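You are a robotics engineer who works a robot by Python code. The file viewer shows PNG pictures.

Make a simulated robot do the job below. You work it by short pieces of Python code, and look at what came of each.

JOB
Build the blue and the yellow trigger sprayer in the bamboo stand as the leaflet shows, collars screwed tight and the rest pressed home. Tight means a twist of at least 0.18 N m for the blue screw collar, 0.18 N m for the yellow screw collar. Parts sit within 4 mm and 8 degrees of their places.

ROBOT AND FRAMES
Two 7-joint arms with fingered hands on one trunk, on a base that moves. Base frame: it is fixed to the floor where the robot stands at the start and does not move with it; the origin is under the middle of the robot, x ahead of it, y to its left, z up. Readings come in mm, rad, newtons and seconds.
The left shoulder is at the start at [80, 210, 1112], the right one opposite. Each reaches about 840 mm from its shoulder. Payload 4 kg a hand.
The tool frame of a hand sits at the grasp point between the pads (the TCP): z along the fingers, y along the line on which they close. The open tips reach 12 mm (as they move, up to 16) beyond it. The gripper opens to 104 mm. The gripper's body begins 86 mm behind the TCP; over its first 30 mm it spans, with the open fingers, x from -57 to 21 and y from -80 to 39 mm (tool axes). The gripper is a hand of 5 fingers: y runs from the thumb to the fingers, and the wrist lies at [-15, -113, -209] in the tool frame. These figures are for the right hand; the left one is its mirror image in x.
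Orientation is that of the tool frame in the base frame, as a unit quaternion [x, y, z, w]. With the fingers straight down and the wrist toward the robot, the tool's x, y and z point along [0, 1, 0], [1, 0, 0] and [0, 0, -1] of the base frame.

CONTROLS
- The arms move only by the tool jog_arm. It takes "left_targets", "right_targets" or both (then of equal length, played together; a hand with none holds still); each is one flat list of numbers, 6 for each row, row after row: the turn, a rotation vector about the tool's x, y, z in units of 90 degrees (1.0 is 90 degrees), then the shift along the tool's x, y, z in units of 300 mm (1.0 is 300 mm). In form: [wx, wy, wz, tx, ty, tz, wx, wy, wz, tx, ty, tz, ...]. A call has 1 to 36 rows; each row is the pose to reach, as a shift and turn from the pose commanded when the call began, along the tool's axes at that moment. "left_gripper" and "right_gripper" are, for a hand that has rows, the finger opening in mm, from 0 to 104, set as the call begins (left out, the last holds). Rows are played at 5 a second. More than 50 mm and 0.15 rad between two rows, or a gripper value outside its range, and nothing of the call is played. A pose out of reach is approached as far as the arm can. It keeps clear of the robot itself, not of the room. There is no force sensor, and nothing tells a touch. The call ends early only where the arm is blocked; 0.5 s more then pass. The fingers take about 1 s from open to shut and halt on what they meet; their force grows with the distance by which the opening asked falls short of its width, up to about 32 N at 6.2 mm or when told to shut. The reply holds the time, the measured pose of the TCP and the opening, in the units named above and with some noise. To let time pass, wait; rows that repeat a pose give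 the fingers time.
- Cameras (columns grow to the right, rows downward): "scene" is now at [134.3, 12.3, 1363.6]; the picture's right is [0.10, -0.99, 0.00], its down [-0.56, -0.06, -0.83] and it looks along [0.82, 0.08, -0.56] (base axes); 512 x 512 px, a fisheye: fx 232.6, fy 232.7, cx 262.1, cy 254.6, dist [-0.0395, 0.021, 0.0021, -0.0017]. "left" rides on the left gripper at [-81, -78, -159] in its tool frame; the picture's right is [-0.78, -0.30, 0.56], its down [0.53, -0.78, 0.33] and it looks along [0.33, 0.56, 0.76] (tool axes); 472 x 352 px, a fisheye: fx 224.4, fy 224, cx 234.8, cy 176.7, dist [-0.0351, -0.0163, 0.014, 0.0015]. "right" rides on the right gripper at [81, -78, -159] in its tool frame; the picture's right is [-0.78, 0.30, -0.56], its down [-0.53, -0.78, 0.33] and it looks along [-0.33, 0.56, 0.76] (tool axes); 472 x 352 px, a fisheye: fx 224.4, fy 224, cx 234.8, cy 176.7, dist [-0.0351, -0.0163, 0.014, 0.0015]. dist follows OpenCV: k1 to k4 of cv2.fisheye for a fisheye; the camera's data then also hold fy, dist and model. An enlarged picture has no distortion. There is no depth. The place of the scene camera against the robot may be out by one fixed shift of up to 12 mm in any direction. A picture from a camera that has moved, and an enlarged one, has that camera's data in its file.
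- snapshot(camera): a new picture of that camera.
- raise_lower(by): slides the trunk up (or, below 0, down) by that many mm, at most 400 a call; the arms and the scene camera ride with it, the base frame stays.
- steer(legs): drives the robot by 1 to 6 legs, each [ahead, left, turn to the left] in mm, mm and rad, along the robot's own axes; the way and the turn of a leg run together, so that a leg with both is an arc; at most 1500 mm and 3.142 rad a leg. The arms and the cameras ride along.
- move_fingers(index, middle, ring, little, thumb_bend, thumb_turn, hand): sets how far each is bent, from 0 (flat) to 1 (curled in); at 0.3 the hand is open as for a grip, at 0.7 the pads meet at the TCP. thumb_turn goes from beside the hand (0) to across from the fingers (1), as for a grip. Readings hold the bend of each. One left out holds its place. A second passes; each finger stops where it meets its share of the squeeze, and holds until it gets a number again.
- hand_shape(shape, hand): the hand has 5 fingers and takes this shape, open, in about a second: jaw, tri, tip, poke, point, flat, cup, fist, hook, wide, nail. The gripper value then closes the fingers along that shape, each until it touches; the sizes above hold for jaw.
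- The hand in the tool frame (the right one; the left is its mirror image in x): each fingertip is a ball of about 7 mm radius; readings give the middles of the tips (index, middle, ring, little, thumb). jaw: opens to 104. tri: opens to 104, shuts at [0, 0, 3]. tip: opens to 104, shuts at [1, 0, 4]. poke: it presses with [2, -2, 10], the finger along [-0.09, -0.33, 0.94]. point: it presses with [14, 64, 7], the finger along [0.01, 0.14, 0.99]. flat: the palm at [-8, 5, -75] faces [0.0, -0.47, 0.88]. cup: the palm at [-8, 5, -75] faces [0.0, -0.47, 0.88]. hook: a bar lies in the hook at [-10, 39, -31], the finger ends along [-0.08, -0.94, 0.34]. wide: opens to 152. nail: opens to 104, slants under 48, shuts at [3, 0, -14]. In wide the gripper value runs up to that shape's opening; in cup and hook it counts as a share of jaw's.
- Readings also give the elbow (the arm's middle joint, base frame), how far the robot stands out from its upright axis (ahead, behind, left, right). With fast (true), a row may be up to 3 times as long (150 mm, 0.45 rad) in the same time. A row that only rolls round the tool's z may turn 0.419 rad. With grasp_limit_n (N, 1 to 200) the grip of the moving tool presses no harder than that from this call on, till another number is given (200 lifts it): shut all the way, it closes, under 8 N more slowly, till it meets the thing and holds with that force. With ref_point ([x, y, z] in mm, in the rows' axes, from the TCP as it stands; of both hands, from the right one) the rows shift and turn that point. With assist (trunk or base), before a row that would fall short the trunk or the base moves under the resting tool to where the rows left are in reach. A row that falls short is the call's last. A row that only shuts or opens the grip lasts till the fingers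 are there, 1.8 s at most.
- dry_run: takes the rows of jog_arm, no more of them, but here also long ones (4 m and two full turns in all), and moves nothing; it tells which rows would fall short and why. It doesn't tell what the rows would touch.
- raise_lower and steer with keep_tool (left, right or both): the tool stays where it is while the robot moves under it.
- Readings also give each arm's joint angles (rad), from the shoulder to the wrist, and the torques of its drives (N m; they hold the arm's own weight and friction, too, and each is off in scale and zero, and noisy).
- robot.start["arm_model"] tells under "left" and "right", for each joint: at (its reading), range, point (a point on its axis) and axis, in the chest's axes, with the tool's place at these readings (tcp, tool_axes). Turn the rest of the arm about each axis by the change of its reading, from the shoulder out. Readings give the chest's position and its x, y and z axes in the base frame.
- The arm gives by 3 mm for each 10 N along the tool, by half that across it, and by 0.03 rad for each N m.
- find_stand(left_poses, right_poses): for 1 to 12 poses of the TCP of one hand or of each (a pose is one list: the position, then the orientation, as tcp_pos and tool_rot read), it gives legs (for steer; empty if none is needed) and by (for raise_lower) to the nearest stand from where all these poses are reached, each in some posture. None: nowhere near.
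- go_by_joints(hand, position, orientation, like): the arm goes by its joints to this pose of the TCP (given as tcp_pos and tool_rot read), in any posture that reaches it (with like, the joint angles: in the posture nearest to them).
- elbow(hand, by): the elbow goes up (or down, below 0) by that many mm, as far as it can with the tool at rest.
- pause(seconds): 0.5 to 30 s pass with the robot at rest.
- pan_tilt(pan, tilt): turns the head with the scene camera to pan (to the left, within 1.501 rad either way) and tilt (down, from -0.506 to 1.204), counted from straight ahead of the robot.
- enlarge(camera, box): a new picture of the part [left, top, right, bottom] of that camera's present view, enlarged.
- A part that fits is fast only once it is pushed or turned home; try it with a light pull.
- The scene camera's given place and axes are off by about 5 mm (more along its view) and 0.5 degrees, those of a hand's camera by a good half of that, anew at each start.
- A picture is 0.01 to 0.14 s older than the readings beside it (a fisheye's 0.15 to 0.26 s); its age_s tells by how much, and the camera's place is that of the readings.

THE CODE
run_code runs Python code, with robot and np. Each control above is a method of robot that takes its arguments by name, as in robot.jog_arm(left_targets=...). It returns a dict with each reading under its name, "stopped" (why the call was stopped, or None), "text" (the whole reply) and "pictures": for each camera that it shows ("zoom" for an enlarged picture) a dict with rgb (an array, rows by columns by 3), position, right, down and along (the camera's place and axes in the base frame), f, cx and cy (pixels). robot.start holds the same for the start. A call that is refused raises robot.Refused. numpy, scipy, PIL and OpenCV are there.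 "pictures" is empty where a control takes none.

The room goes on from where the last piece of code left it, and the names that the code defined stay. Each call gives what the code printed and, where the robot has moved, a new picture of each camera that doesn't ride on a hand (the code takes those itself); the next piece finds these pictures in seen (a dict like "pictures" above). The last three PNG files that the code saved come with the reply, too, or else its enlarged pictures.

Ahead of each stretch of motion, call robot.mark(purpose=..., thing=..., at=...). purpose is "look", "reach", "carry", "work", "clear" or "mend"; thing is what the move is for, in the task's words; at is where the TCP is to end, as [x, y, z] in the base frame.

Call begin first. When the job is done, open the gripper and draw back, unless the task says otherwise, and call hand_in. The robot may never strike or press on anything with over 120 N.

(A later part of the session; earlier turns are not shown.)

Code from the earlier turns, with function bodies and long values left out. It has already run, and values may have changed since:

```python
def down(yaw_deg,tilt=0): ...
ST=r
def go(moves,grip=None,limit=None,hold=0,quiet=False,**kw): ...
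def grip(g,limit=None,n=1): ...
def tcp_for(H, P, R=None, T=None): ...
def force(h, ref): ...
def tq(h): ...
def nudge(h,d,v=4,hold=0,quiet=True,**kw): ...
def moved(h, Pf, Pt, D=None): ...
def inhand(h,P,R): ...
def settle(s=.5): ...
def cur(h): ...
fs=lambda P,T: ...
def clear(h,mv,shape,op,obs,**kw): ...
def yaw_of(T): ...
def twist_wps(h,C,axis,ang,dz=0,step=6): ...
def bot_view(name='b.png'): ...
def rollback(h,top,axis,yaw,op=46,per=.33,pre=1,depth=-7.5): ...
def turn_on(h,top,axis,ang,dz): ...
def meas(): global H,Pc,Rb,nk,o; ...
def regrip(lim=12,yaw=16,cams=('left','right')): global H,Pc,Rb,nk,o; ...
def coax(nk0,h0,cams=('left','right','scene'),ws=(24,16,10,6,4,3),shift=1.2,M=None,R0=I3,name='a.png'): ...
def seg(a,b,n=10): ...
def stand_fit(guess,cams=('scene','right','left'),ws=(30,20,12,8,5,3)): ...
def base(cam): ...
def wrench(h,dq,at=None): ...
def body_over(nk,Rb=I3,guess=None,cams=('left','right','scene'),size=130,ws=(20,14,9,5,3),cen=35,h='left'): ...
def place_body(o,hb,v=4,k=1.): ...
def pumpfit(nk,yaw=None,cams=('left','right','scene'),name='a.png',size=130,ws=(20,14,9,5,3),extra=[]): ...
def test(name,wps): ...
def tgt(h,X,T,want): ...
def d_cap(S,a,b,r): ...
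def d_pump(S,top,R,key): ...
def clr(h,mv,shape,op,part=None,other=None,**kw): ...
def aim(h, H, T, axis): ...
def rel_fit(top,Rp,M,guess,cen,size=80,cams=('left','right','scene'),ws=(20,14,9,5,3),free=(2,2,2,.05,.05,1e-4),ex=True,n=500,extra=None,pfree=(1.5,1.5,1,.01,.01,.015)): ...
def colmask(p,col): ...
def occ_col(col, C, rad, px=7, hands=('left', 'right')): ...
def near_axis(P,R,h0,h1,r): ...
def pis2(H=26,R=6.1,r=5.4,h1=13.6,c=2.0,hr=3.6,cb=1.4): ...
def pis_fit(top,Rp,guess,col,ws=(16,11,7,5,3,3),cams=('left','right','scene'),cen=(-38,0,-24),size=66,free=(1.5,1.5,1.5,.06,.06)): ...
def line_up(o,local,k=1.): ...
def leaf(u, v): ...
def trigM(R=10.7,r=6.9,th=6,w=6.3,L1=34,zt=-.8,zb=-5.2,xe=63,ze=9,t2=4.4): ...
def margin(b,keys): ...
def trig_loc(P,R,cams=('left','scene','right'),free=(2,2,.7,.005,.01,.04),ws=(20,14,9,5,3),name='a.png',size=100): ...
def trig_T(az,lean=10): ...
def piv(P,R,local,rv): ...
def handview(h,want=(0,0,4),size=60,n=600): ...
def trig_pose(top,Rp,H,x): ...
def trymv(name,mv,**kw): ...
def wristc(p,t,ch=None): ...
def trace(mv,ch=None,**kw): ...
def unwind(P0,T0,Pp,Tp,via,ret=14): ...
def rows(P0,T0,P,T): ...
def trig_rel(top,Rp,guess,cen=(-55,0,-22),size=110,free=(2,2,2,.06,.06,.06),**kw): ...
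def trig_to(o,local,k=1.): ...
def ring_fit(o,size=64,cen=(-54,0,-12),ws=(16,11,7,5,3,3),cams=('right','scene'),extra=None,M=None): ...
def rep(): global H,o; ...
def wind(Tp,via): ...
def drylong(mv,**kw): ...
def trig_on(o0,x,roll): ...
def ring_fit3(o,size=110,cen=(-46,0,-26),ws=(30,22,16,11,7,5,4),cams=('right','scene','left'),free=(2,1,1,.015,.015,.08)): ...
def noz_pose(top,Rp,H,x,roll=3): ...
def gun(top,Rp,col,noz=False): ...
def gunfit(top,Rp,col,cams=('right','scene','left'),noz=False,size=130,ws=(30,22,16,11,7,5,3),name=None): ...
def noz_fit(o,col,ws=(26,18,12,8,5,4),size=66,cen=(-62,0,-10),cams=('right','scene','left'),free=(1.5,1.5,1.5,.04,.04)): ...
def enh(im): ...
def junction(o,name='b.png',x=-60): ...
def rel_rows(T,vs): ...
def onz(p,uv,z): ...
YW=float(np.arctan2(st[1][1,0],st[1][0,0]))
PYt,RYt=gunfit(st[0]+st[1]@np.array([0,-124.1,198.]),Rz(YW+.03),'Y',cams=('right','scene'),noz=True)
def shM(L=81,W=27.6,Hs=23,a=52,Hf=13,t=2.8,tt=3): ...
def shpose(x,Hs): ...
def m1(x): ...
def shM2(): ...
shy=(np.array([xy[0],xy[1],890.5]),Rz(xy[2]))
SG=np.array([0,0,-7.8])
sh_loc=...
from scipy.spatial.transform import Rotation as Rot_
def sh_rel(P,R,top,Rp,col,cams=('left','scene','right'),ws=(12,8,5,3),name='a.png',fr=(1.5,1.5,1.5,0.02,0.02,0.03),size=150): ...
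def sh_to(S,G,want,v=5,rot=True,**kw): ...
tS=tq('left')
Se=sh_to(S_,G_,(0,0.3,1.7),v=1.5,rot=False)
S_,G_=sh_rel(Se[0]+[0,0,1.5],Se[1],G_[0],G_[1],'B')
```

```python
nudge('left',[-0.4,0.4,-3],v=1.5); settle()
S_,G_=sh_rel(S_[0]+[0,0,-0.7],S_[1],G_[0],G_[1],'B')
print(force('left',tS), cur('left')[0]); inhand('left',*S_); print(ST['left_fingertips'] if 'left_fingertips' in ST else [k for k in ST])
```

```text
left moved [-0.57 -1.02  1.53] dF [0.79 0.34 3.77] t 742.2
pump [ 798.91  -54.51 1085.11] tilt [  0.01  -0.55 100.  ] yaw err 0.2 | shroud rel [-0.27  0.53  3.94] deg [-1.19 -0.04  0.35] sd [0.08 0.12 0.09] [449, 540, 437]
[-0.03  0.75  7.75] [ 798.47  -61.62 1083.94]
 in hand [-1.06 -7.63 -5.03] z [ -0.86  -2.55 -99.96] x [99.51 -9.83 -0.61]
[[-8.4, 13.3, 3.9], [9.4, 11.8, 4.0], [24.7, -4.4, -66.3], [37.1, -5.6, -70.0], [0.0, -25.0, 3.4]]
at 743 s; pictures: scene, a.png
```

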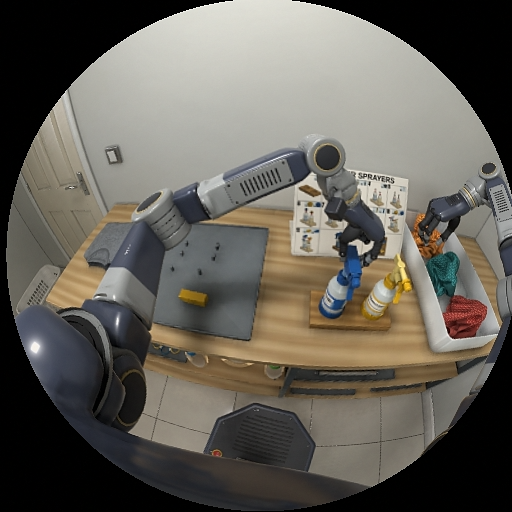

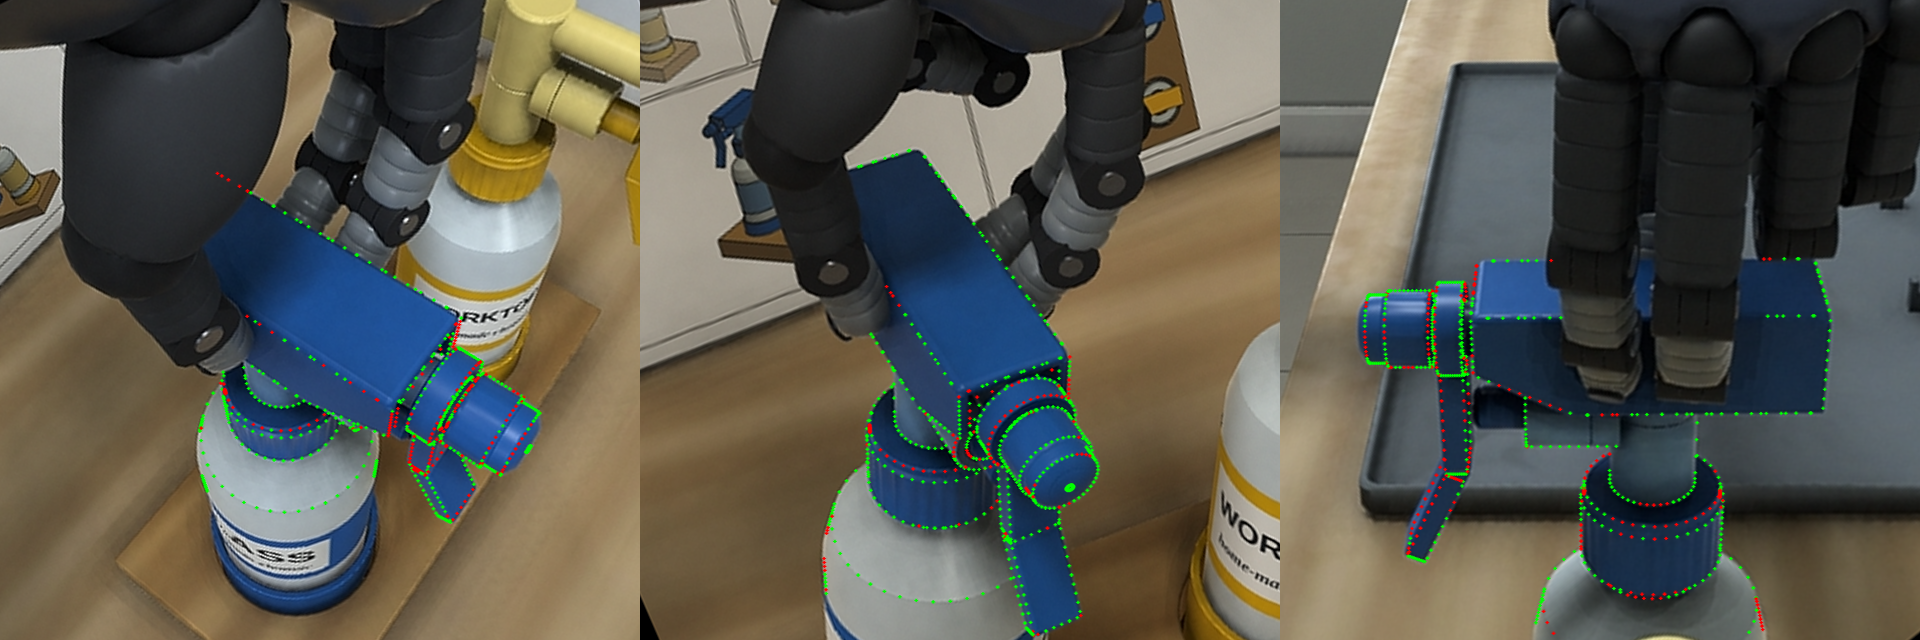

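```python
nudge('left',[0,0.8,-3.5],v=1.5); settle()
S_,G_=sh_rel(S_[0]+[0,0,-0.3],S_[1],G_[0],G_[1],'B')
print(force('left',tS), cur('left')[0]); inhand('left',*S_); print(ST['left_fingertips'])
```

```text
left moved [-0.98  1.31 -1.62] dF [0.09 0.83 5.55] t 743.5
pump [ 799.2   -53.72 1084.96] tilt [  0.34  -0.31 100.  ] yaw err -0.3 | shroud rel [-0.25  0.54  3.87] deg [-1.31 -0.04  0.18] sd [0.08 0.12 0.09] [445, 532, 449]
[-0.43  1.03 12.49] [ 797.54  -60.21 1082.38]
 in hand [ 0.3  -7.24 -6.38] z [ -0.4   -2.92 -99.96] x [99.64 -8.46 -0.15]
[[-9.0, 12.6, 4.1], [9.4, 11.8, 4.0], [24.7, -4.4, -66.3], [37.1, -5.6, -70.0], [0.0, -25.0, 3.4]]
at 744 s; pictures: scene, a.png
```

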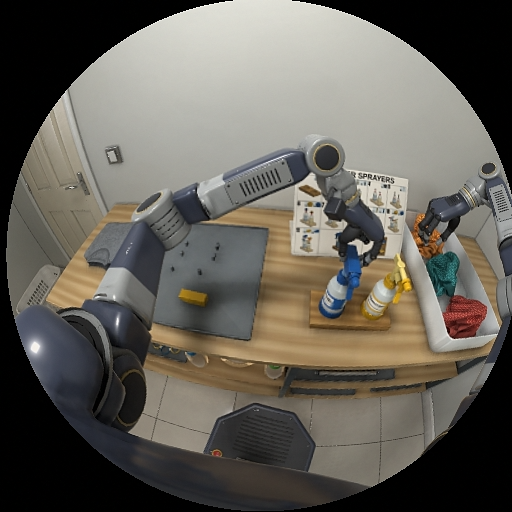

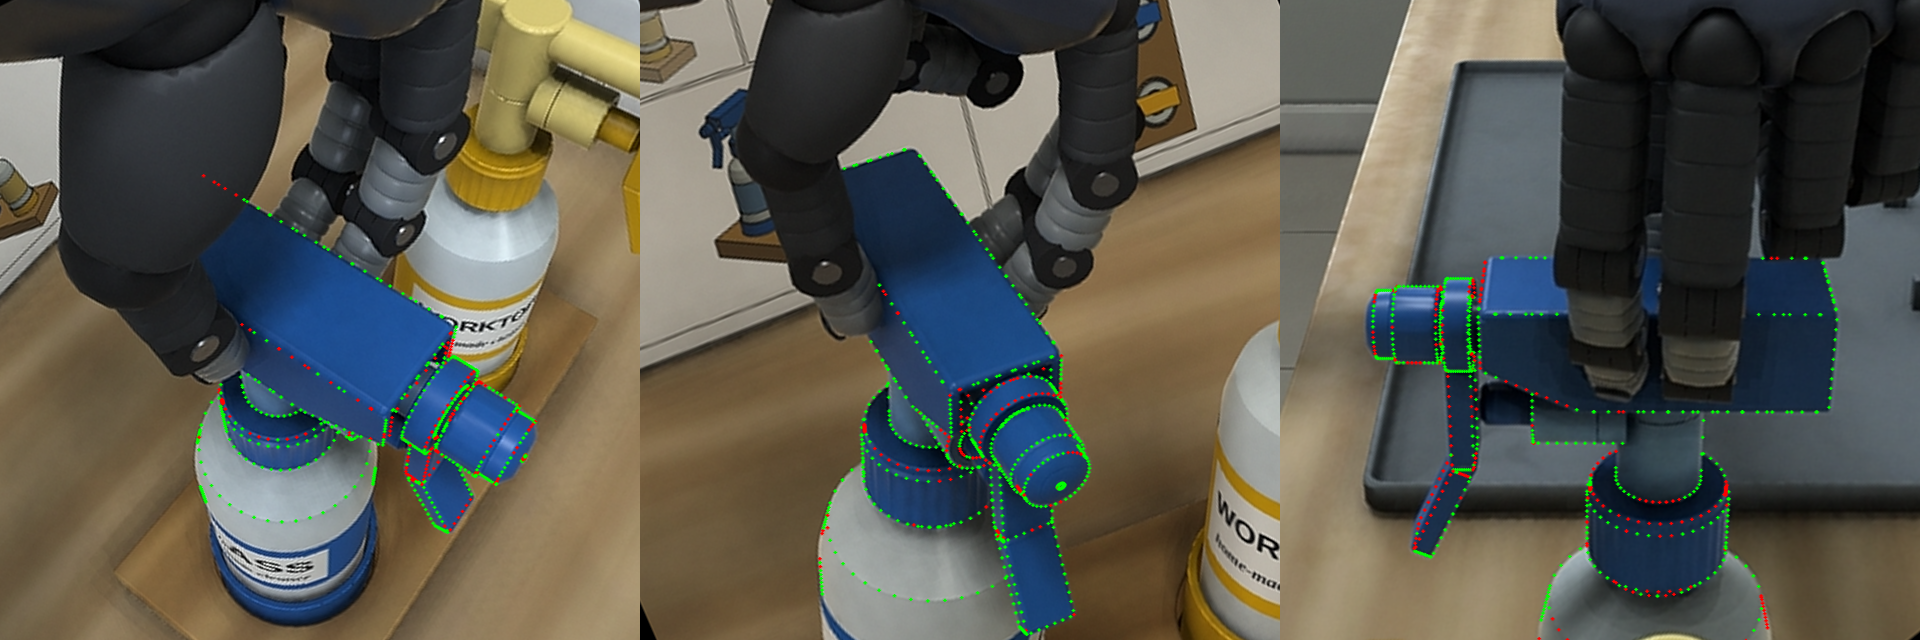

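```python
nudge('left',[0,0.3,-3.5],v=1.5,grip={'left':0},limit=20); settle()
S_,G_=sh_rel(S_[0]+[0,0,-0.3],S_[1],G_[0],G_[1],'B')
print(force('left',tS), cur('left')[0]); inhand('left',*S_); print(ST['left_fingertips'])
```

```text
left moved [ 0.25 -0.31 -1.1 ] dF [0.95 0.57 4.72] t 744.9
pump [ 798.85  -53.42 1084.65] tilt [ -0.05   0.05 100.  ] yaw err -0.9 | shroud rel [-0.09  0.55  3.79] deg [-1.35 -0.07  0.13] sd [0.08 0.12 0.09] [435, 510, 441]
[-0.22  1.38 16.98] [ 797.79  -60.58 1081.22]
 in hand [-0.24 -7.82 -7.17] z [ -0.82  -3.01 -99.95] x [99.73 -7.29 -0.6 ]
[[-9.0, 12.6, 4.1], [7.8, 11.2, 4.5], [24.7, -4.4, -66.3], [37.1, -5.6, -70.0], [0.0, -25.0, 3.4]]
at 746 s; pictures: scene, a.png
```

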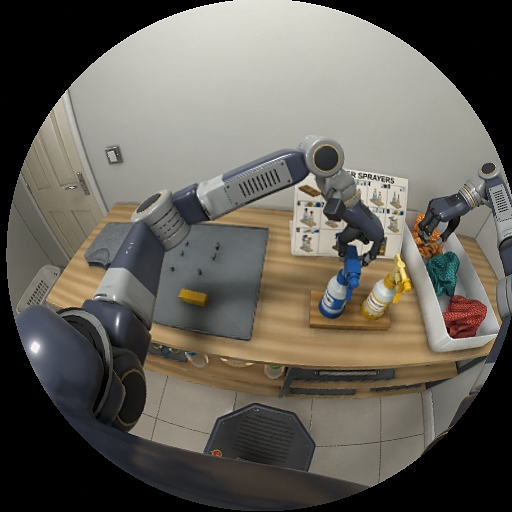

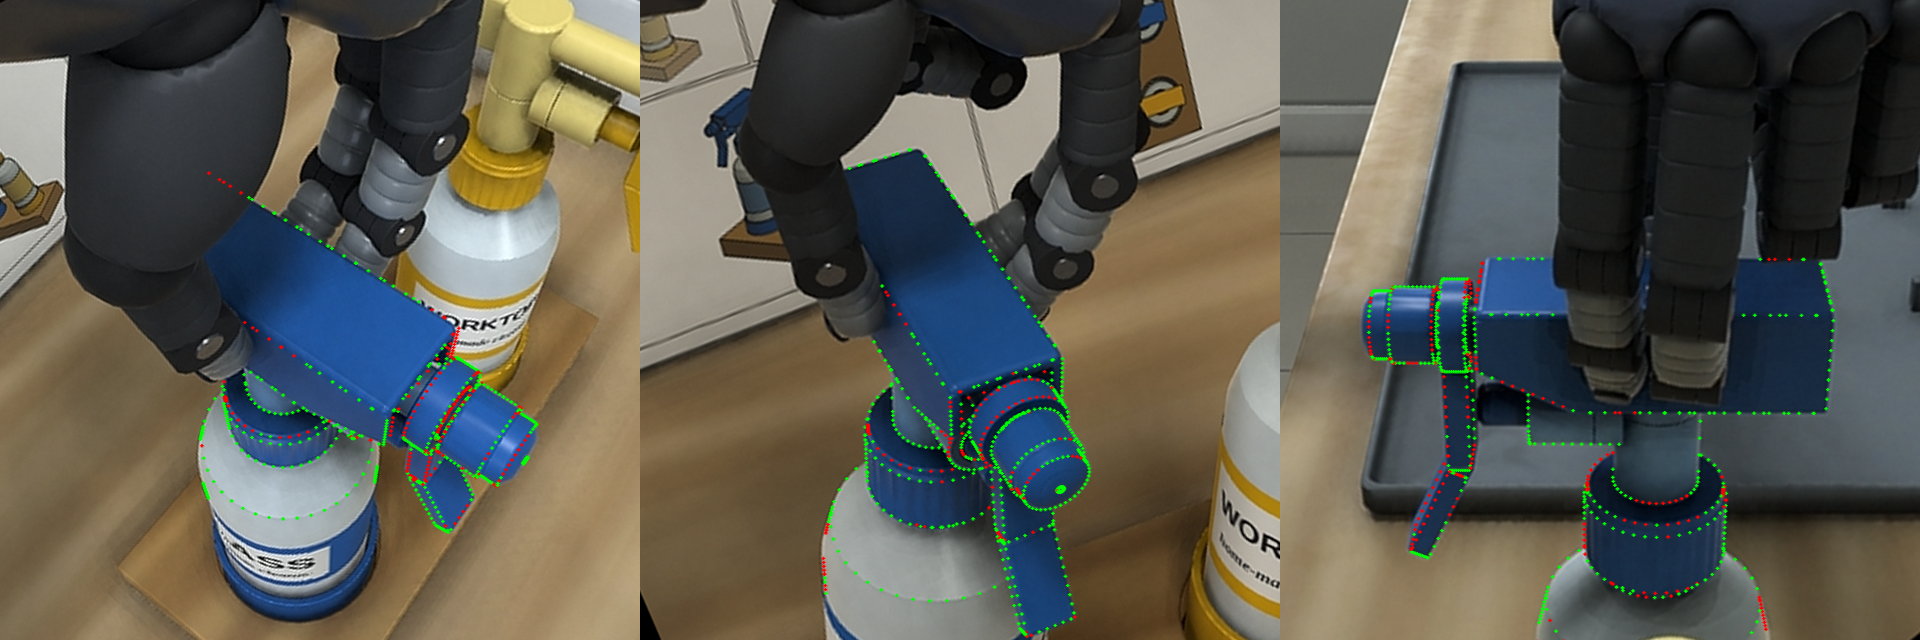

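```python
nudge('left',[0,-0.3,13.5],v=3); settle()
S2,G2=sh_rel(S_[0]+[0,0,2.5],S_[1],G_[0]+[0,0,2],G_[1],'B',fr=(1.5,1.5,3,0.02,0.02,0.03),ws=(20,14,9,5,3))
print(force('left',tS), cur('left')[0]); inhand('left',*S2)
```

```text
left moved [0.97 2.01 4.02] dF [  0.29  -0.86 -18.36] t 747.1
pump [ 799.17  -52.27 1086.79] tilt [  0.66  -0.22 100.  ] yaw err -1.9 | shroud rel [-0.21  0.58  3.88] deg [-1.36 -0.05  0.21] sd [0.08 0.12 0.09] [431, 533, 441]
[-0.1  -1.02 -0.29] [ 798.78  -58.69 1085.46]
 in hand [-0.89 -7.04 -5.1 ] z [ -0.48  -3.67 -99.93] x [99.83 -5.77 -0.27]
at 748 s; pictures: scene, a.png
```

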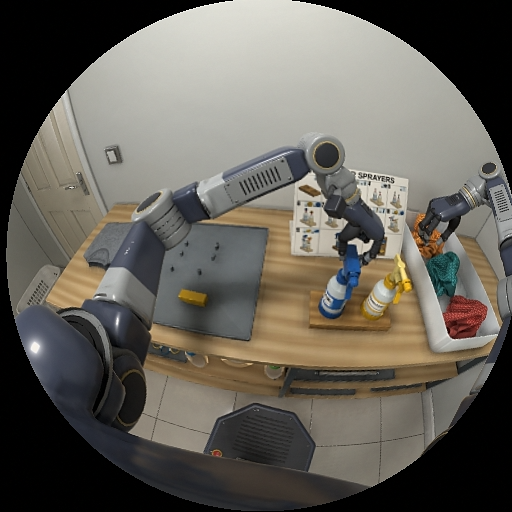

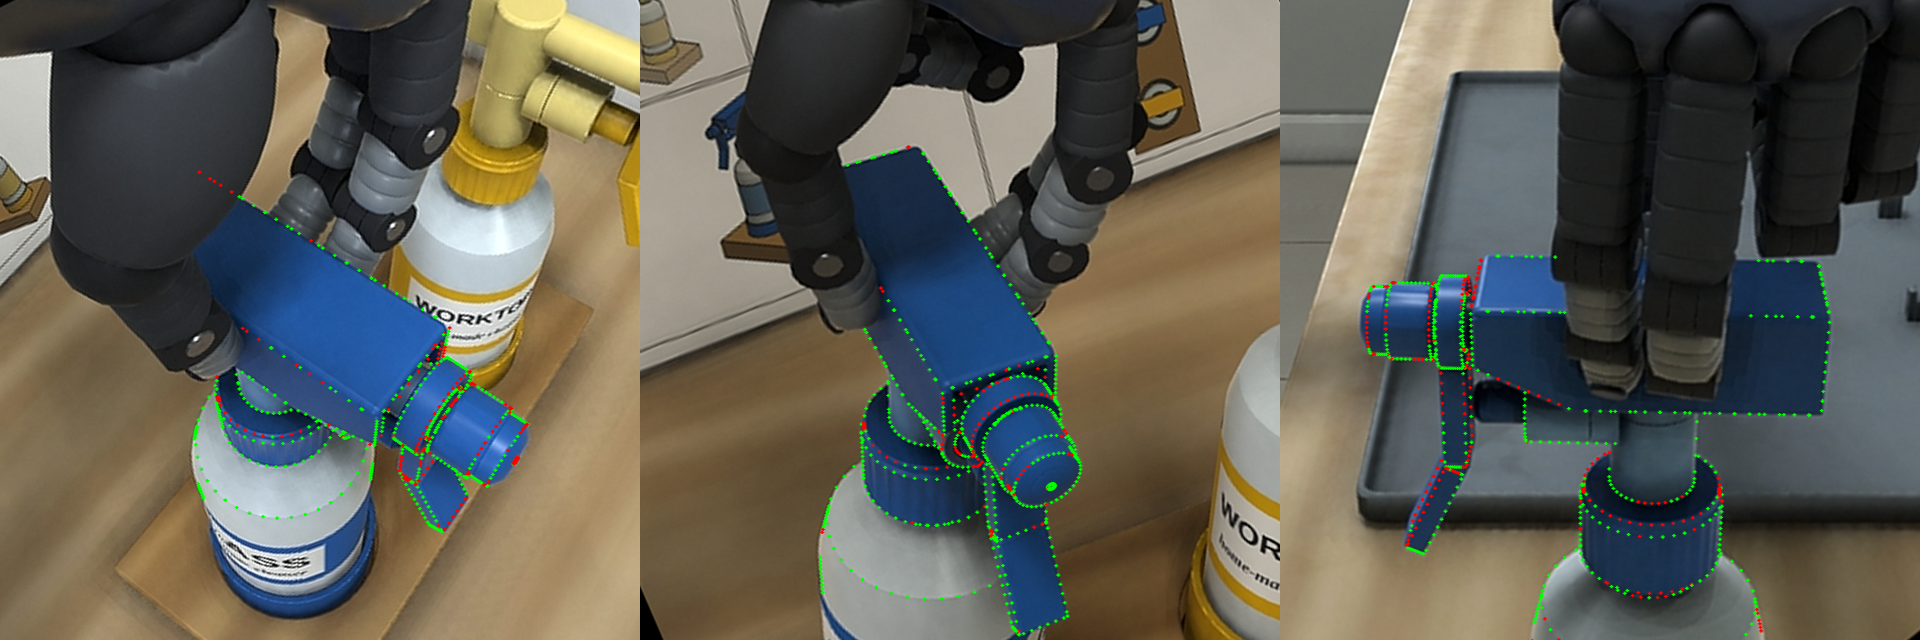

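```python
D=Rot_.from_euler('z',np.radians(2.1)).as_matrix()
D=Rot_.from_rotvec(np.cross(D@G2[1][:,2],[0,0,1.])).as_matrix()@D
P,T=moved('left',G2[0],np.array([798.65,-53.3,1084.3]),D)
go({'left':[(P,T,2)]}); settle()
S_,G_=sh_rel(S2[0]+[0,-1,-2],D@S2[1],G2[0]+[0,-1,-2],D@G2[1],'B')
print(force('left',tS))
```

```text
left t 748.5 rows 2 at [ 798.89  -60.05 1083.21] err [ 0.38 -0.31  0.23] rot [ 3.87  3.59 -5.2 ] open 16.7
pump [ 798.74  -53.24 1084.97] tilt [  0.15  -0.44 100.  ] yaw err -0.5 | shroud rel [-0.12  0.54  3.83] deg [-1.32 -0.04  0.24] sd [0.08 0.12 0.09] [435, 539, 436]
[-0.27 -0.04  1.91]
at 749 s; pictures: scene, a.png
```

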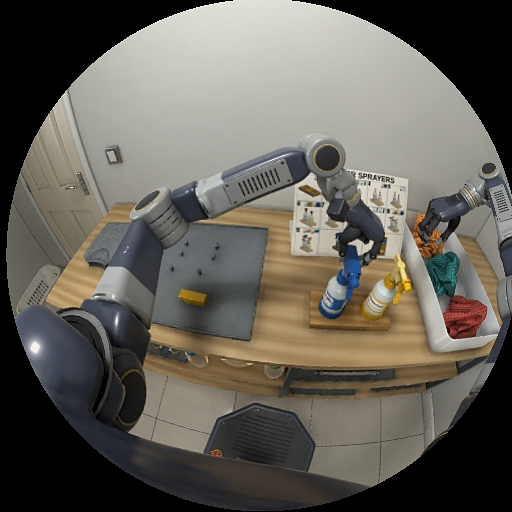

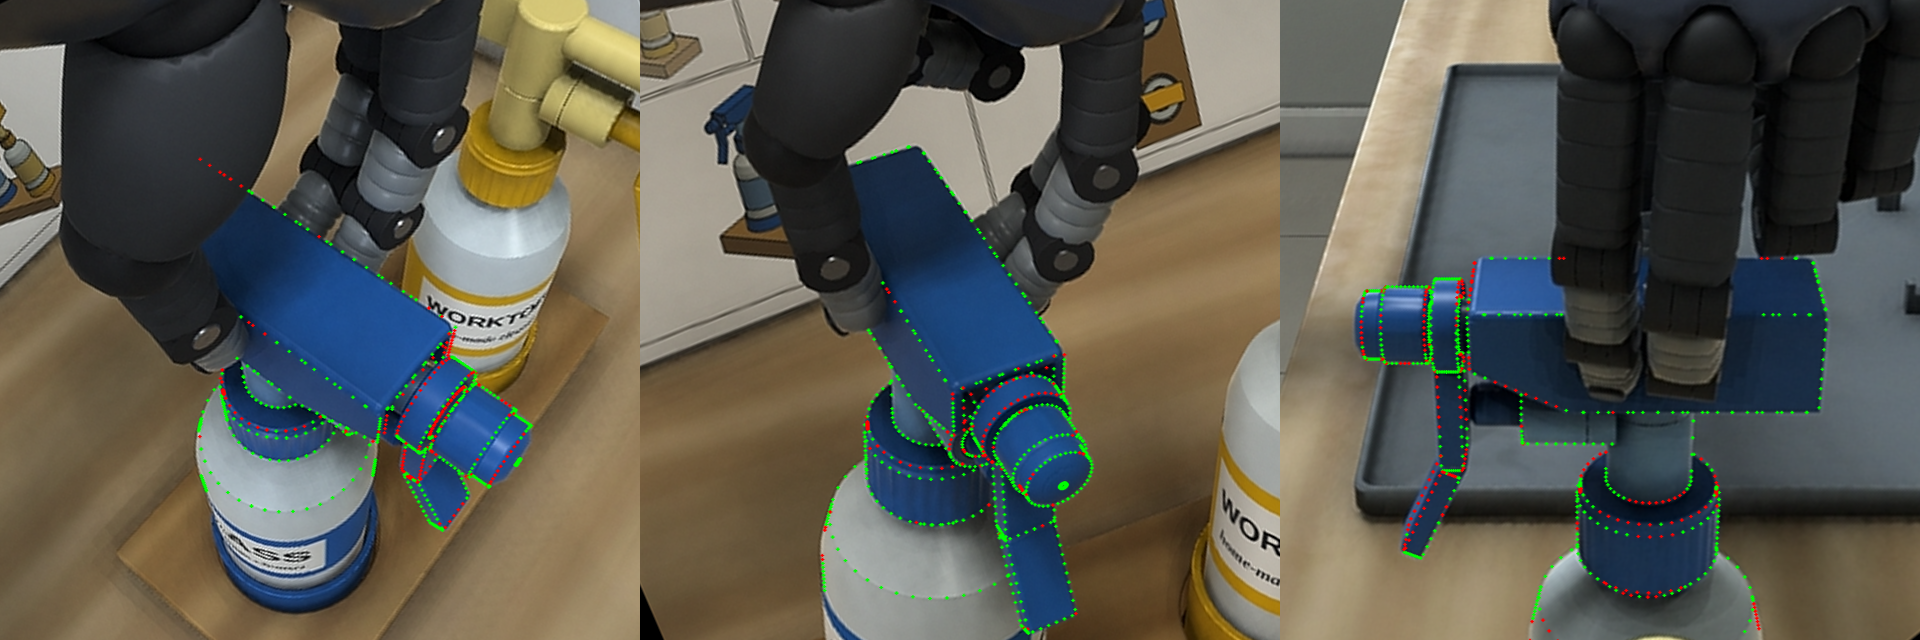

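```python
SB_,GB_=S_,G_
Py,Ry=sh_loc(shy[0],shy[1],cams=('scene','right'),free=(2,2,0.5,0.004,0.004,0.03))[:2]
yy=np.degrees(np.arctan2(Ry[1,0],Ry[0,0])); print(Py,yy)
p0,T0_=cur('left')
Ty=down(yy-90)
Phy=Py+Ry@SG-Ty@np.array([0,-0.5,3.6])+[0,0,16]
wpy=[(p0+[0,4,45],T0_),(np.array([800,60,1135.]),down(-60)),(np.array([805,200,1080.]),down(20)),(np.array([812,300,1000.]),down(110)),(Phy+[0,0,35],Ty),(Phy,Ty)]
print(drylong({'left':wpy}))
print(ST['left_joint angles'])
```

```text
loc [814.71 336.03 890.25] sd [0.58 0.78 0.46] zaxis [ -0.27   0.1  100.  ] xaxis [-14.9  -98.88   0.06] inl [144, 6] sh [-0.1   0.5   0.32 -0.  ]
[814.71 336.03 890.25] -98.5698035276387
39 rows: left hand would fall short: row 19, 20, 21, 22, 23, 24, 25, 26, 27, 28, 29, 30, 31, 32, 33, 34, 35, 36 (row 19: the arm would meet the robot's body; short by 9.0 mm and 0.105 rad; another posture of the arm reaches the last pose; with assist the robot looks for a place from which the rows are in reach)
{'stopped': None, 'text': "left hand would fall short: row 19, 20, 21, 22, 23, 24, 25, 26, 27, 28, 29, 30, 31, 32, 33, 34, 35, 36 (row 19: the arm would meet the robot's body; short by 9.0 mm and 0.105 rad; another posture of the arm reaches the last pose; with assist the robot looks for a place from which the rows are in reach)\nleft fingertips at the last pose, as now bent (base frame): [[803.0, 346.0, 895.0], [801.0, 329.0, 895.0], [813.0, 310.0, 966.0], [813.0, 298.0, 970.0], [839.0, 331.0, 897.0]]", 'left hand would fall short': "row 19, 20, 21, 22, 23, 24, 25, 26, 27, 28, 29, 30, 31, 32, 33, 34, 35, 36 (row 19: the arm would meet the robot's body; short by 9.0 mm and 0.105 rad; another posture of the arm reaches the last pose; with assist the robot looks for a place from which the rows are in reach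)", 'left fingertips at the last pose, as now bent (base frame)': [[803.0, 346.0, 895.0], [801.0, 329.0, 895.0], [813.0, 310.0, 966.0], [813.0, 298.0, 970.0], [839.0, 331.0, 897.0]], 'pictures': {}}
[0.244, 1.562, -1.208, 1.351, 1.698, -1.33, -0.349]
at 749 s; pictures: scene, a.png
```

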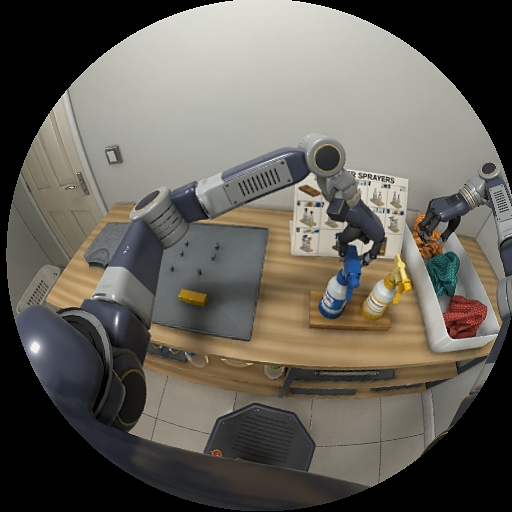

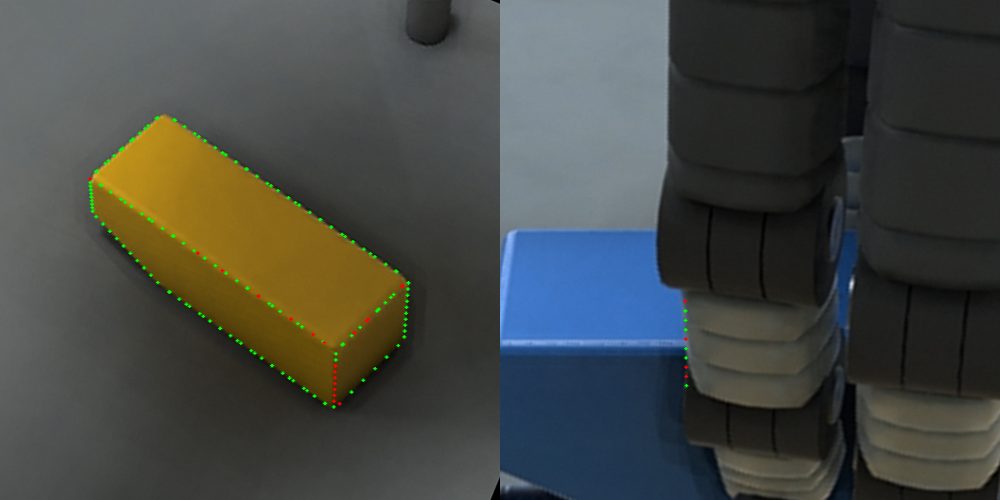

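```python
A_=lambda *a:np.array(a,float)
c1=[(p0+[0,4,45],T0_),(A_(800,10,1135),down(-75)),(A_(800,130,1080),down(-10)),(A_(810,200,985),down(75)),(A_(814,300,950),down(140)),(Phy+[0,0,25],Ty),(Phy,Ty)]
c2=[(p0+[0,4,45],T0_),(A_(820,40,1130),down(-65)),(A_(840,150,1050),down(5)),(A_(835,240,985),down(80)),(A_(818,315,950),down(145)),(Phy+[0,0,22],Ty),(Phy,Ty)]
Ta=down(yy+90)
c3=[(p0+[0,4,45],T0_),(A_(820,60,1130),down(-70)),(Phy+[0,0,60],Ta),(Phy,Ta)]
for c in (c1,c2,c3):
    drylong({'left':c})
print('--- on to the yellow pump')
YWd=np.degrees(YW)
Pp=PYt+[0,0,40]
drylong({'left':c3+[(Phy+[0,0,100],Ta),(A_(800,100,1140),down(30)),(A_(790,-100,1140),down(70)),(Pp,down(YWd+90))]})
drylong({'left':[(p0+[0,4,55],T0_),(Pp+[0,0,15],down(YWd-90)),(Pp-[0,0,45],down(YWd-90))]});
```

```text
39 rows: left hand would fall short: row 27, 28, 29, 30, 31, 32, 33, 34, 35, 36 (row 27: the arm would meet the robot's body; short by 10.0 mm and 0.105 rad; another posture of the arm reaches the last pose; with assist the robot looks for a place from which the rows are in reach)
39 rows: left hand would fall short: row 28, 29, 30, 31, 32, 33, 34, 35, 36 (row 28: the arm would meet the robot's body; short by 7.0 mm and 0.087 rad; another posture of the arm reaches the last pose; with assist the robot looks for a place from which the rows are in reach)
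15 rows: every row is in reach
--- on to the yellow pump
31 rows: left hand would fall short: row 22, 23, 24, 25, 26, 27, 28, 29, 30, 31 (row 22: the arm would meet the robot's body; short by 14.0 mm and 0.035 rad; no clear posture reaches the last pose from here; it does with the base 0.0 mm ahead and -200.0 to the left and the trunk moved by 150.0; with assist the robot looks for a place from which the rows are in reach)
7 rows: every row is in reach
at 749 s; pictures: scene
```

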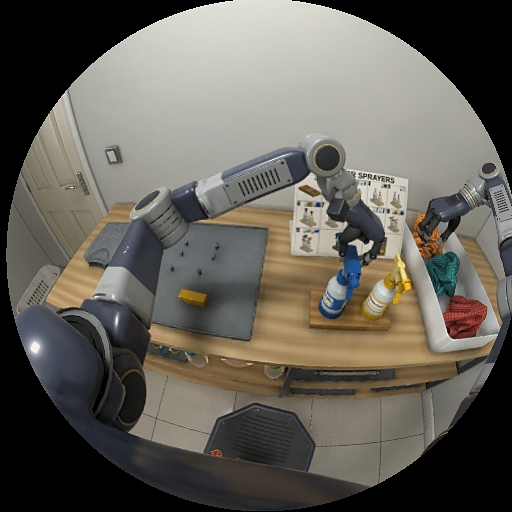

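```python
am=robot.start['arm_model']['left']
print(am if not isinstance(am,dict) else {k:(v if k in('tcp',) else None) for k,v in am.items()})
try:
    for j in am['joints']: print(j)
except Exception as e: print(e, am)
c4=[(p0+[0,4,45],T0_),(A_(805,60,1130),down(-110)),(A_(812,250,1020),down(-160)),(Phy+[0,0,30],Ty),(Phy,Ty)]
drylong({'left':c4});
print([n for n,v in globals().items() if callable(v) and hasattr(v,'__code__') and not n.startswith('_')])
```

```text
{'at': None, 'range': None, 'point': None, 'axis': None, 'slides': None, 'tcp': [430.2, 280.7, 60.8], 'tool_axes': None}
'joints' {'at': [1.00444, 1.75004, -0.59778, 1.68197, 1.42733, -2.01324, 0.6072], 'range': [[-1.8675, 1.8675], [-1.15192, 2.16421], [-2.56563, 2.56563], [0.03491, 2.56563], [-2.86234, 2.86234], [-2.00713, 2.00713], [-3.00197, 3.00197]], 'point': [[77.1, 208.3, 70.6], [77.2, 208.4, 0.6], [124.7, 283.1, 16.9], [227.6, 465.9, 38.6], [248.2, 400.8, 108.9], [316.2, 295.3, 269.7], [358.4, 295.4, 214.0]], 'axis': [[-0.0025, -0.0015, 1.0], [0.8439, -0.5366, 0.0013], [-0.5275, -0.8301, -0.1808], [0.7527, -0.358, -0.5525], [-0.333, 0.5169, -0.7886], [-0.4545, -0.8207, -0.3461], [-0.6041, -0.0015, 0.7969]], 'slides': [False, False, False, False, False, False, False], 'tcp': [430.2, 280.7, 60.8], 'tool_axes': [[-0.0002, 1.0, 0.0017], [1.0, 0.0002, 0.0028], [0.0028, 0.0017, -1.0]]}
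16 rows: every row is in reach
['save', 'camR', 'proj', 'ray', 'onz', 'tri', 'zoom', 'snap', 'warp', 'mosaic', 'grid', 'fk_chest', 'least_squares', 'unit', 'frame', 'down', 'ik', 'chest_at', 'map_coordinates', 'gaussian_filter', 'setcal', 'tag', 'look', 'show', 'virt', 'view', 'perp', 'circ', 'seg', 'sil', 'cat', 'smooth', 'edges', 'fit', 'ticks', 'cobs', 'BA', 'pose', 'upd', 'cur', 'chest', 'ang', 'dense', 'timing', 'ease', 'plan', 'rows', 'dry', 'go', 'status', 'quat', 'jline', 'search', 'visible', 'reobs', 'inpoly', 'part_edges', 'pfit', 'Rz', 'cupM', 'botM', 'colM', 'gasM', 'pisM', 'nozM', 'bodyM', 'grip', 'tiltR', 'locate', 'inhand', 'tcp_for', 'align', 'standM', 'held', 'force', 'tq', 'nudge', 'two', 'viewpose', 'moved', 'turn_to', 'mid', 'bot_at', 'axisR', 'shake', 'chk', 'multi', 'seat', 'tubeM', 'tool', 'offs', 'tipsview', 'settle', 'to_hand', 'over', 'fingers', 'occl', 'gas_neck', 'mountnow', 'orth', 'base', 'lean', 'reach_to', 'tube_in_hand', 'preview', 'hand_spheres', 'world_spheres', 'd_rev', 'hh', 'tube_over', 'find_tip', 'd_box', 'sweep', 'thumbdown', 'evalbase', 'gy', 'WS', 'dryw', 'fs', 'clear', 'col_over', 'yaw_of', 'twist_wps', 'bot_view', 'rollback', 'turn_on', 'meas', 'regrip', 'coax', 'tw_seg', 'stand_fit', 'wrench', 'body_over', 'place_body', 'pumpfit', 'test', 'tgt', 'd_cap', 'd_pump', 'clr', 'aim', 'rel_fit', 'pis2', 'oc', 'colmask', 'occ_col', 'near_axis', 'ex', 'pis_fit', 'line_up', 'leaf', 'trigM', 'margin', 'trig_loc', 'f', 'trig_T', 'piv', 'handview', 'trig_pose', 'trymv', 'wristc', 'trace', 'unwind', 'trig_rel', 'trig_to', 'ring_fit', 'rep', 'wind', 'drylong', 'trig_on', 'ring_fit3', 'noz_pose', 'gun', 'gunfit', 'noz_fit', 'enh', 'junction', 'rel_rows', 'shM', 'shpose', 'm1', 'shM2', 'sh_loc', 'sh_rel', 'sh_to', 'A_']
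at 749 s; pictures: scene
```

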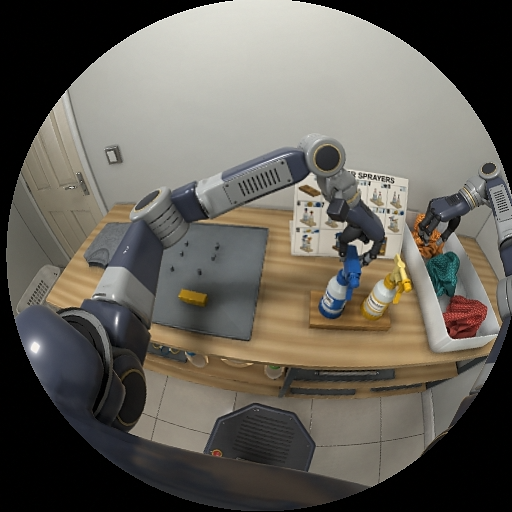

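```python
Tp_=down(YWd-90)
back=[(Phy-[0,0,16],Ty),(Phy+[0,0,40],Ty),(A_(812,250,1040),down(-160)),(A_(805,60,1140),down(-112)),(A_(795,-100,1140),Tp_),(PYt+[0,0,36],Tp_),(PYt+[0,0,-12],Tp_)]
drylong({'left':c4+back},w=0.148);
drylong({'left':c4+back[:1]});
drylong({'left':c4+back[1:]},v=80,w=0.148);
```

```text
32 rows: every row is in reach
16 rows: every row is in reach
26 rows: every row is in reach
at 749 s; pictures: scene
```

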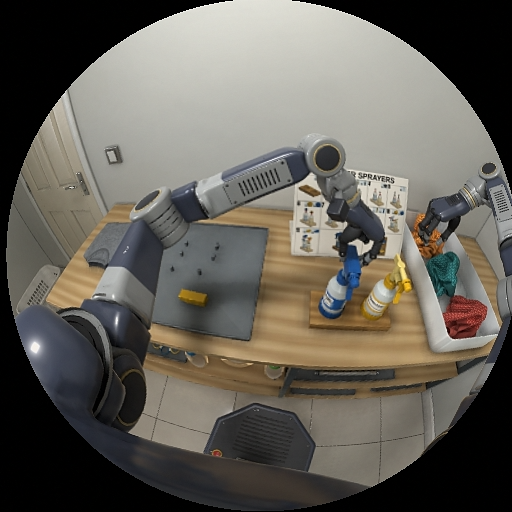

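```python
robot.mark(purpose='clear',thing='blue shroud',at=[float(v) for v in p0+[0,4,45]])
grip({'left':52},n=1); settle()
S_,G_=sh_rel(SB_[0],SB_[1],GB_[0],GB_[1],'B')
print(inhand('left',*S_) and '', ST['left_fingertips'])
```

```text
left t 750.5 open 52.2 tips [[-9.3, 32.8, 4.4], [7.7, 33.1, 3.4], [25.1, -8.1, -56.9], [36.5, -8.0, -62.3], [-0.1, -34.2, 2.6]] at [799.7, -60.1, 1082.5]
pump [ 798.53  -52.82 1085.03] tilt [  0.08  -0.13 100.  ] yaw err -0.5 | shroud rel [-0.09  0.5   3.75] deg [-1.25 -0.07  0.14] sd [0.08 0.12 0.1 ] [434, 550, 408]
 in hand [-1.51 -8.03 -5.94] z [ -0.84  -3.81 -99.92] x [99.87 -5.09 -0.65]
 [[-9.3, 32.8, 4.4], [7.7, 33.1, 3.4], [25.5, -6.6, -56.3], [36.5, -8.0, -62.3], [-0.1, -34.2, 2.6]]
at 751 s; pictures: scene, a.png
```

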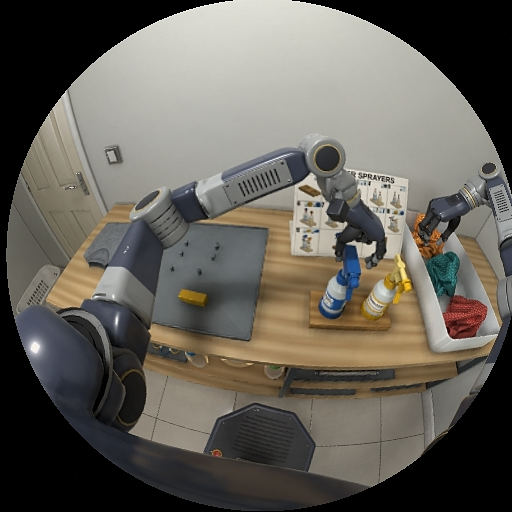

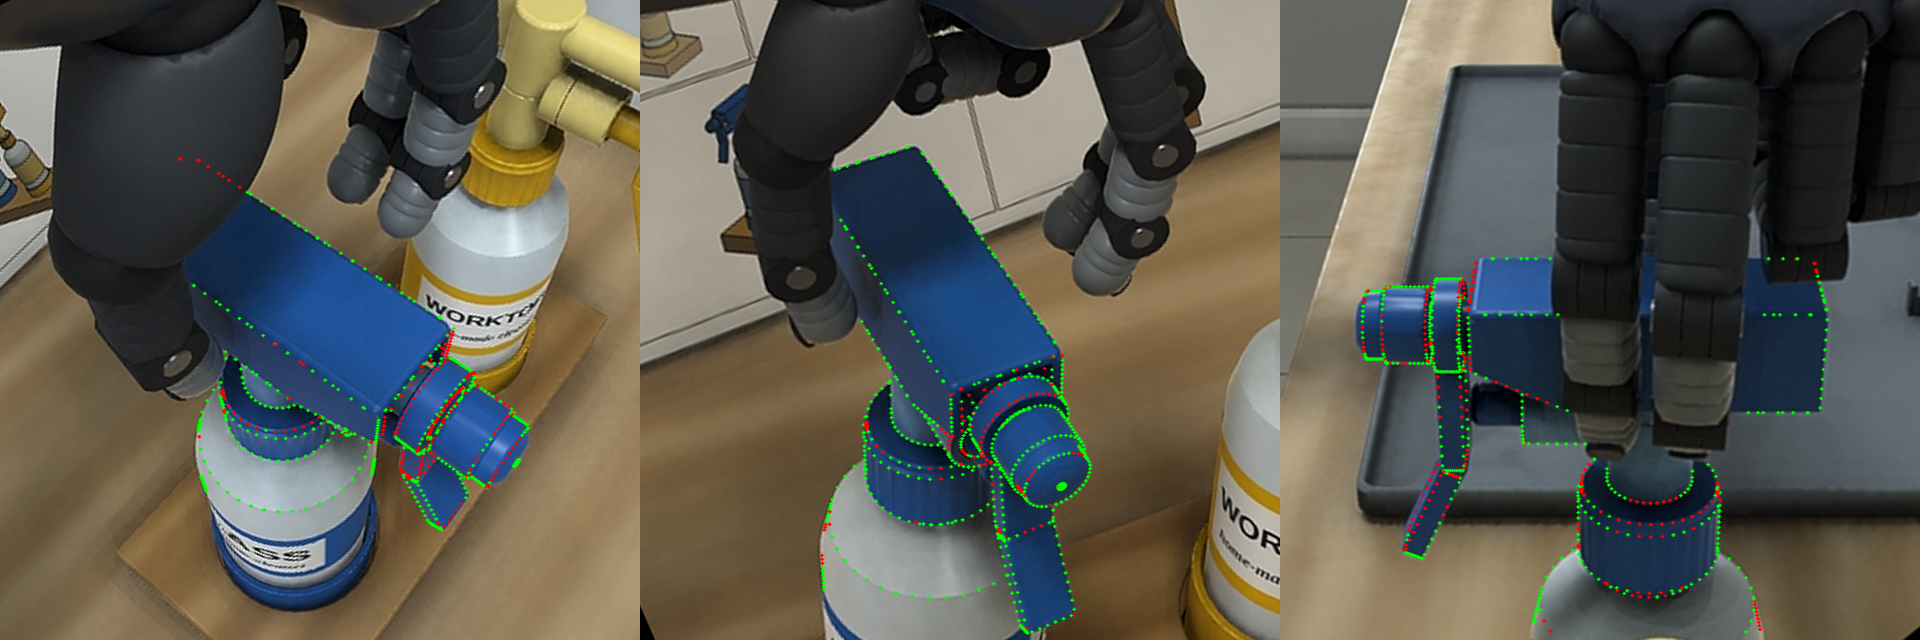

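```python
SB_,GB_=S_,G_
PBt,RBt=GB_
p0,T0_=cur('left')
c4=[(p0+[0,4,48],T0_,20),(A_(805,60,1135),down(-110)),(A_(812,250,1020),down(-160)),(Phy+[0,0,30],Ty),(Phy,Ty,15)]
robot.mark(purpose='reach',thing='yellow shroud',at=[float(v) for v in Phy])
go({'left':c4}); settle()
Py,Ry=sh_loc(Py,Ry,cams=('left','scene'),free=(3,3,0.6,0.004,0.004,0.03))[:2]
p,T=cur('left')
print(T.T@(Py+Ry@SG-p)); print(T.T@Ry)
```

```text
left t 755.9 rows 19 at [812.66 334.46 899.52] err [-1.58 -1.64 -2.52] rot [-10.6   -2.4    5.41] open 52.2
loc [813.44 335.31 890.15] sd [0.6  0.56 0.47] zaxis [ -0.24   0.08 100.  ] xaxis [-14.26 -98.98   0.05] inl [94, 86] sh [ 0.02 -0.4  -0.05 -0.63]
[-1.15 -0.57 17.17]
[[ 1.   -0.    0.01]
 [-0.   -1.   -0.  ]
 [ 0.01  0.   -1.  ]]
at 756 s; pictures: scene, a.png
```

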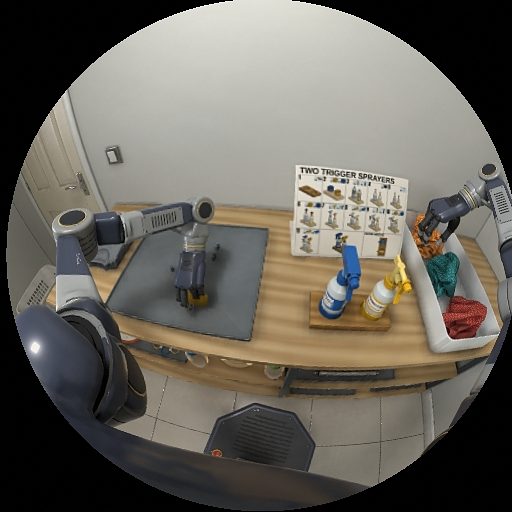

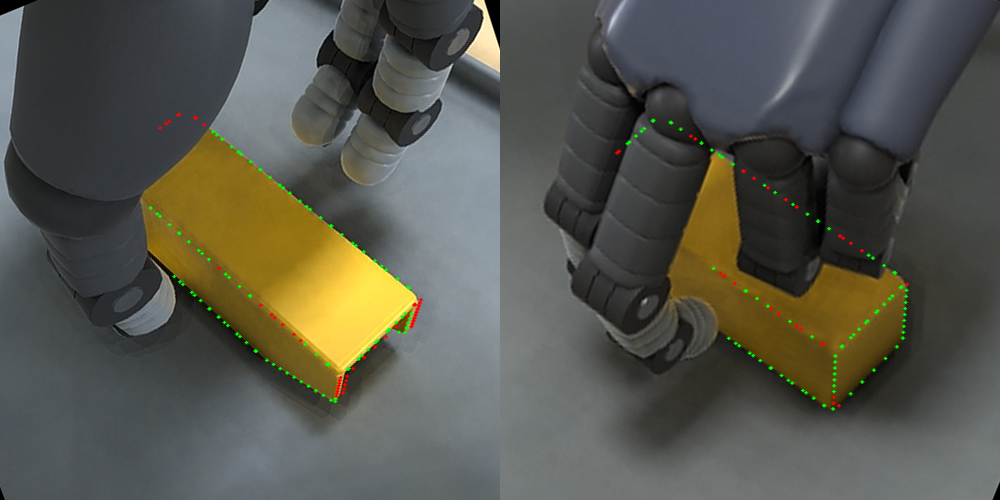

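```python
yy=np.degrees(np.arctan2(Ry[1,0],Ry[0,0])); Ty=down(yy-90)
Pg=Py+Ry@SG-Ty@np.array([0,-0.5,3.4])
robot.mark(purpose='reach',thing='yellow shroud',at=[float(v) for v in Pg])
go({'left':[(Pg,Ty,8)]},grip={'left':38},limit=200)
p,T=cur('left'); e=T.T@(Py+Ry@SG-p); print(e)
if abs(e[1]+0.5)<2.5 and abs(e[2]-3.4)<2.5:
    grip({'left':0},limit=12,n=2); settle()
    P3,R3=sh_loc(Py,Ry,cams=('left','scene'),free=(2,2,0.8,0.01,0.01,0.05))[:2]
    Hs=inhand('left',P3,R3)
```

```text
left t 757.3 rows 2 at [814.   335.85 884.64] err [ 1.04  0.47 -1.11] rot [ 1.45 -0.7  -0.79] open 37.4
[0.62 0.46 2.29]
left t 758.8 open 22.9 tips [[-9.4, 17.0, 4.0], [8.8, 18.3, 4.5], [25.3, -7.7, -61.3], [35.8, -7.6, -66.7], [0.4, -19.8, 2.7]] at [813.3, 336.2, 887.2]
loc [814.7  335.72 889.55] sd [0.6  0.55 0.58] zaxis [-0.79  0.67 99.99] xaxis [-14.52 -98.94   0.54] inl [79, 74] sh [-0.23  0.31 -0.19 -0.27]
 in hand [-0.23 -0.89 -4.8 ] z [ -0.66   0.81 -99.99] x [100.     0.15  -0.66]
at 759 s; pictures: scene, a.png
```

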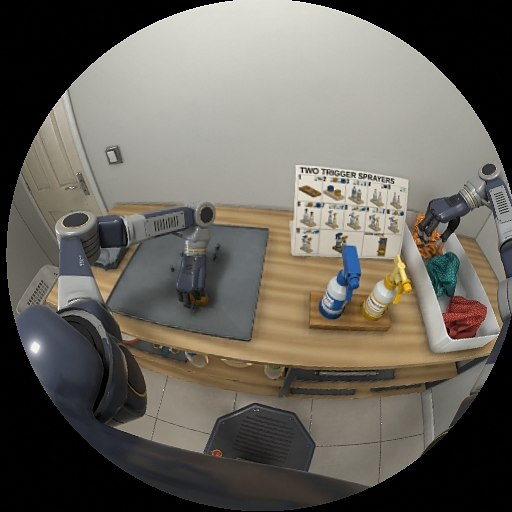

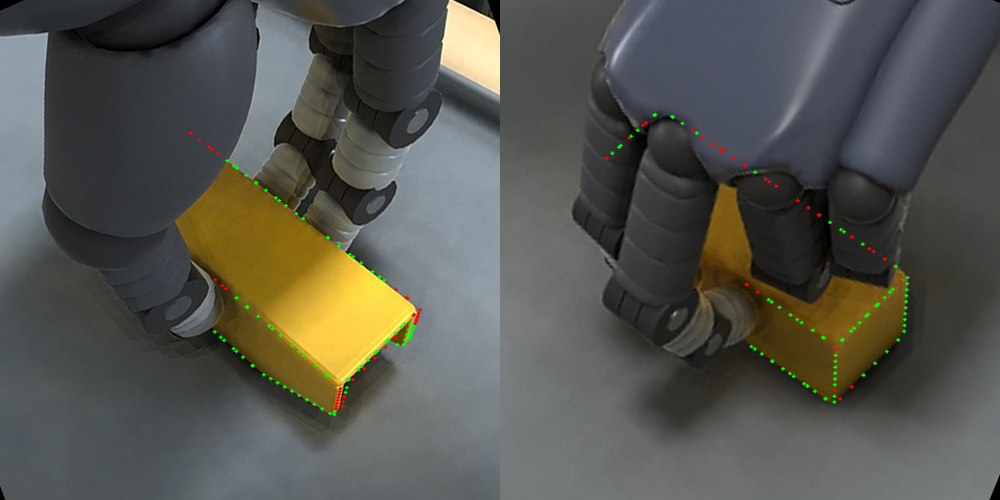

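```python
gyv=gunfit(PYt,RYt,'Y',cams=('right','scene'),noz=True,name='b.png')
PYt,RYt=gyv[0],gyv[1]
yawY=np.arctan2(RYt[1,0],RYt[0,0])
Rw=Rot_.from_euler('z',yawY).as_matrix()
Ph,Th=tcp_for(Hs,PYt+[0,0,3.8+32],R=Rw)
pL,TL=cur('left'); pR,TR=cur('right')
wl=[(pL+[0,0,12],TL,8),(pL+[0,0,55],TL),(A_(812,250,1045),down(-160)),(A_(805,70,1140),down(-112)),(A_(795,-110,1142),Th),(Ph,Th,20)]
wr=[(pR+[0,-45,0],TR,6)]
print(Ph); drylong({'left':wl,'right':wr});
```

```text
pump [ 787.21 -177.77 1085.47] tilt [ -0.05   0.32 100.  ] yaw err 1.3 [468, 564]
[ 787.36 -178.7  1116.48]
22 rows: right hand would fall short: row 18, 19, 20, 21, 22 (row 18: joint 5, 6 at its end (1 is at the shoulder); short by 4.0 mm and 0.0 rad; the last pose is in reach with the trunk moved by 50.0 mm; with assist the robot looks for a place from which the rows are in reach)
at 759 s; pictures: scene, b.png
```

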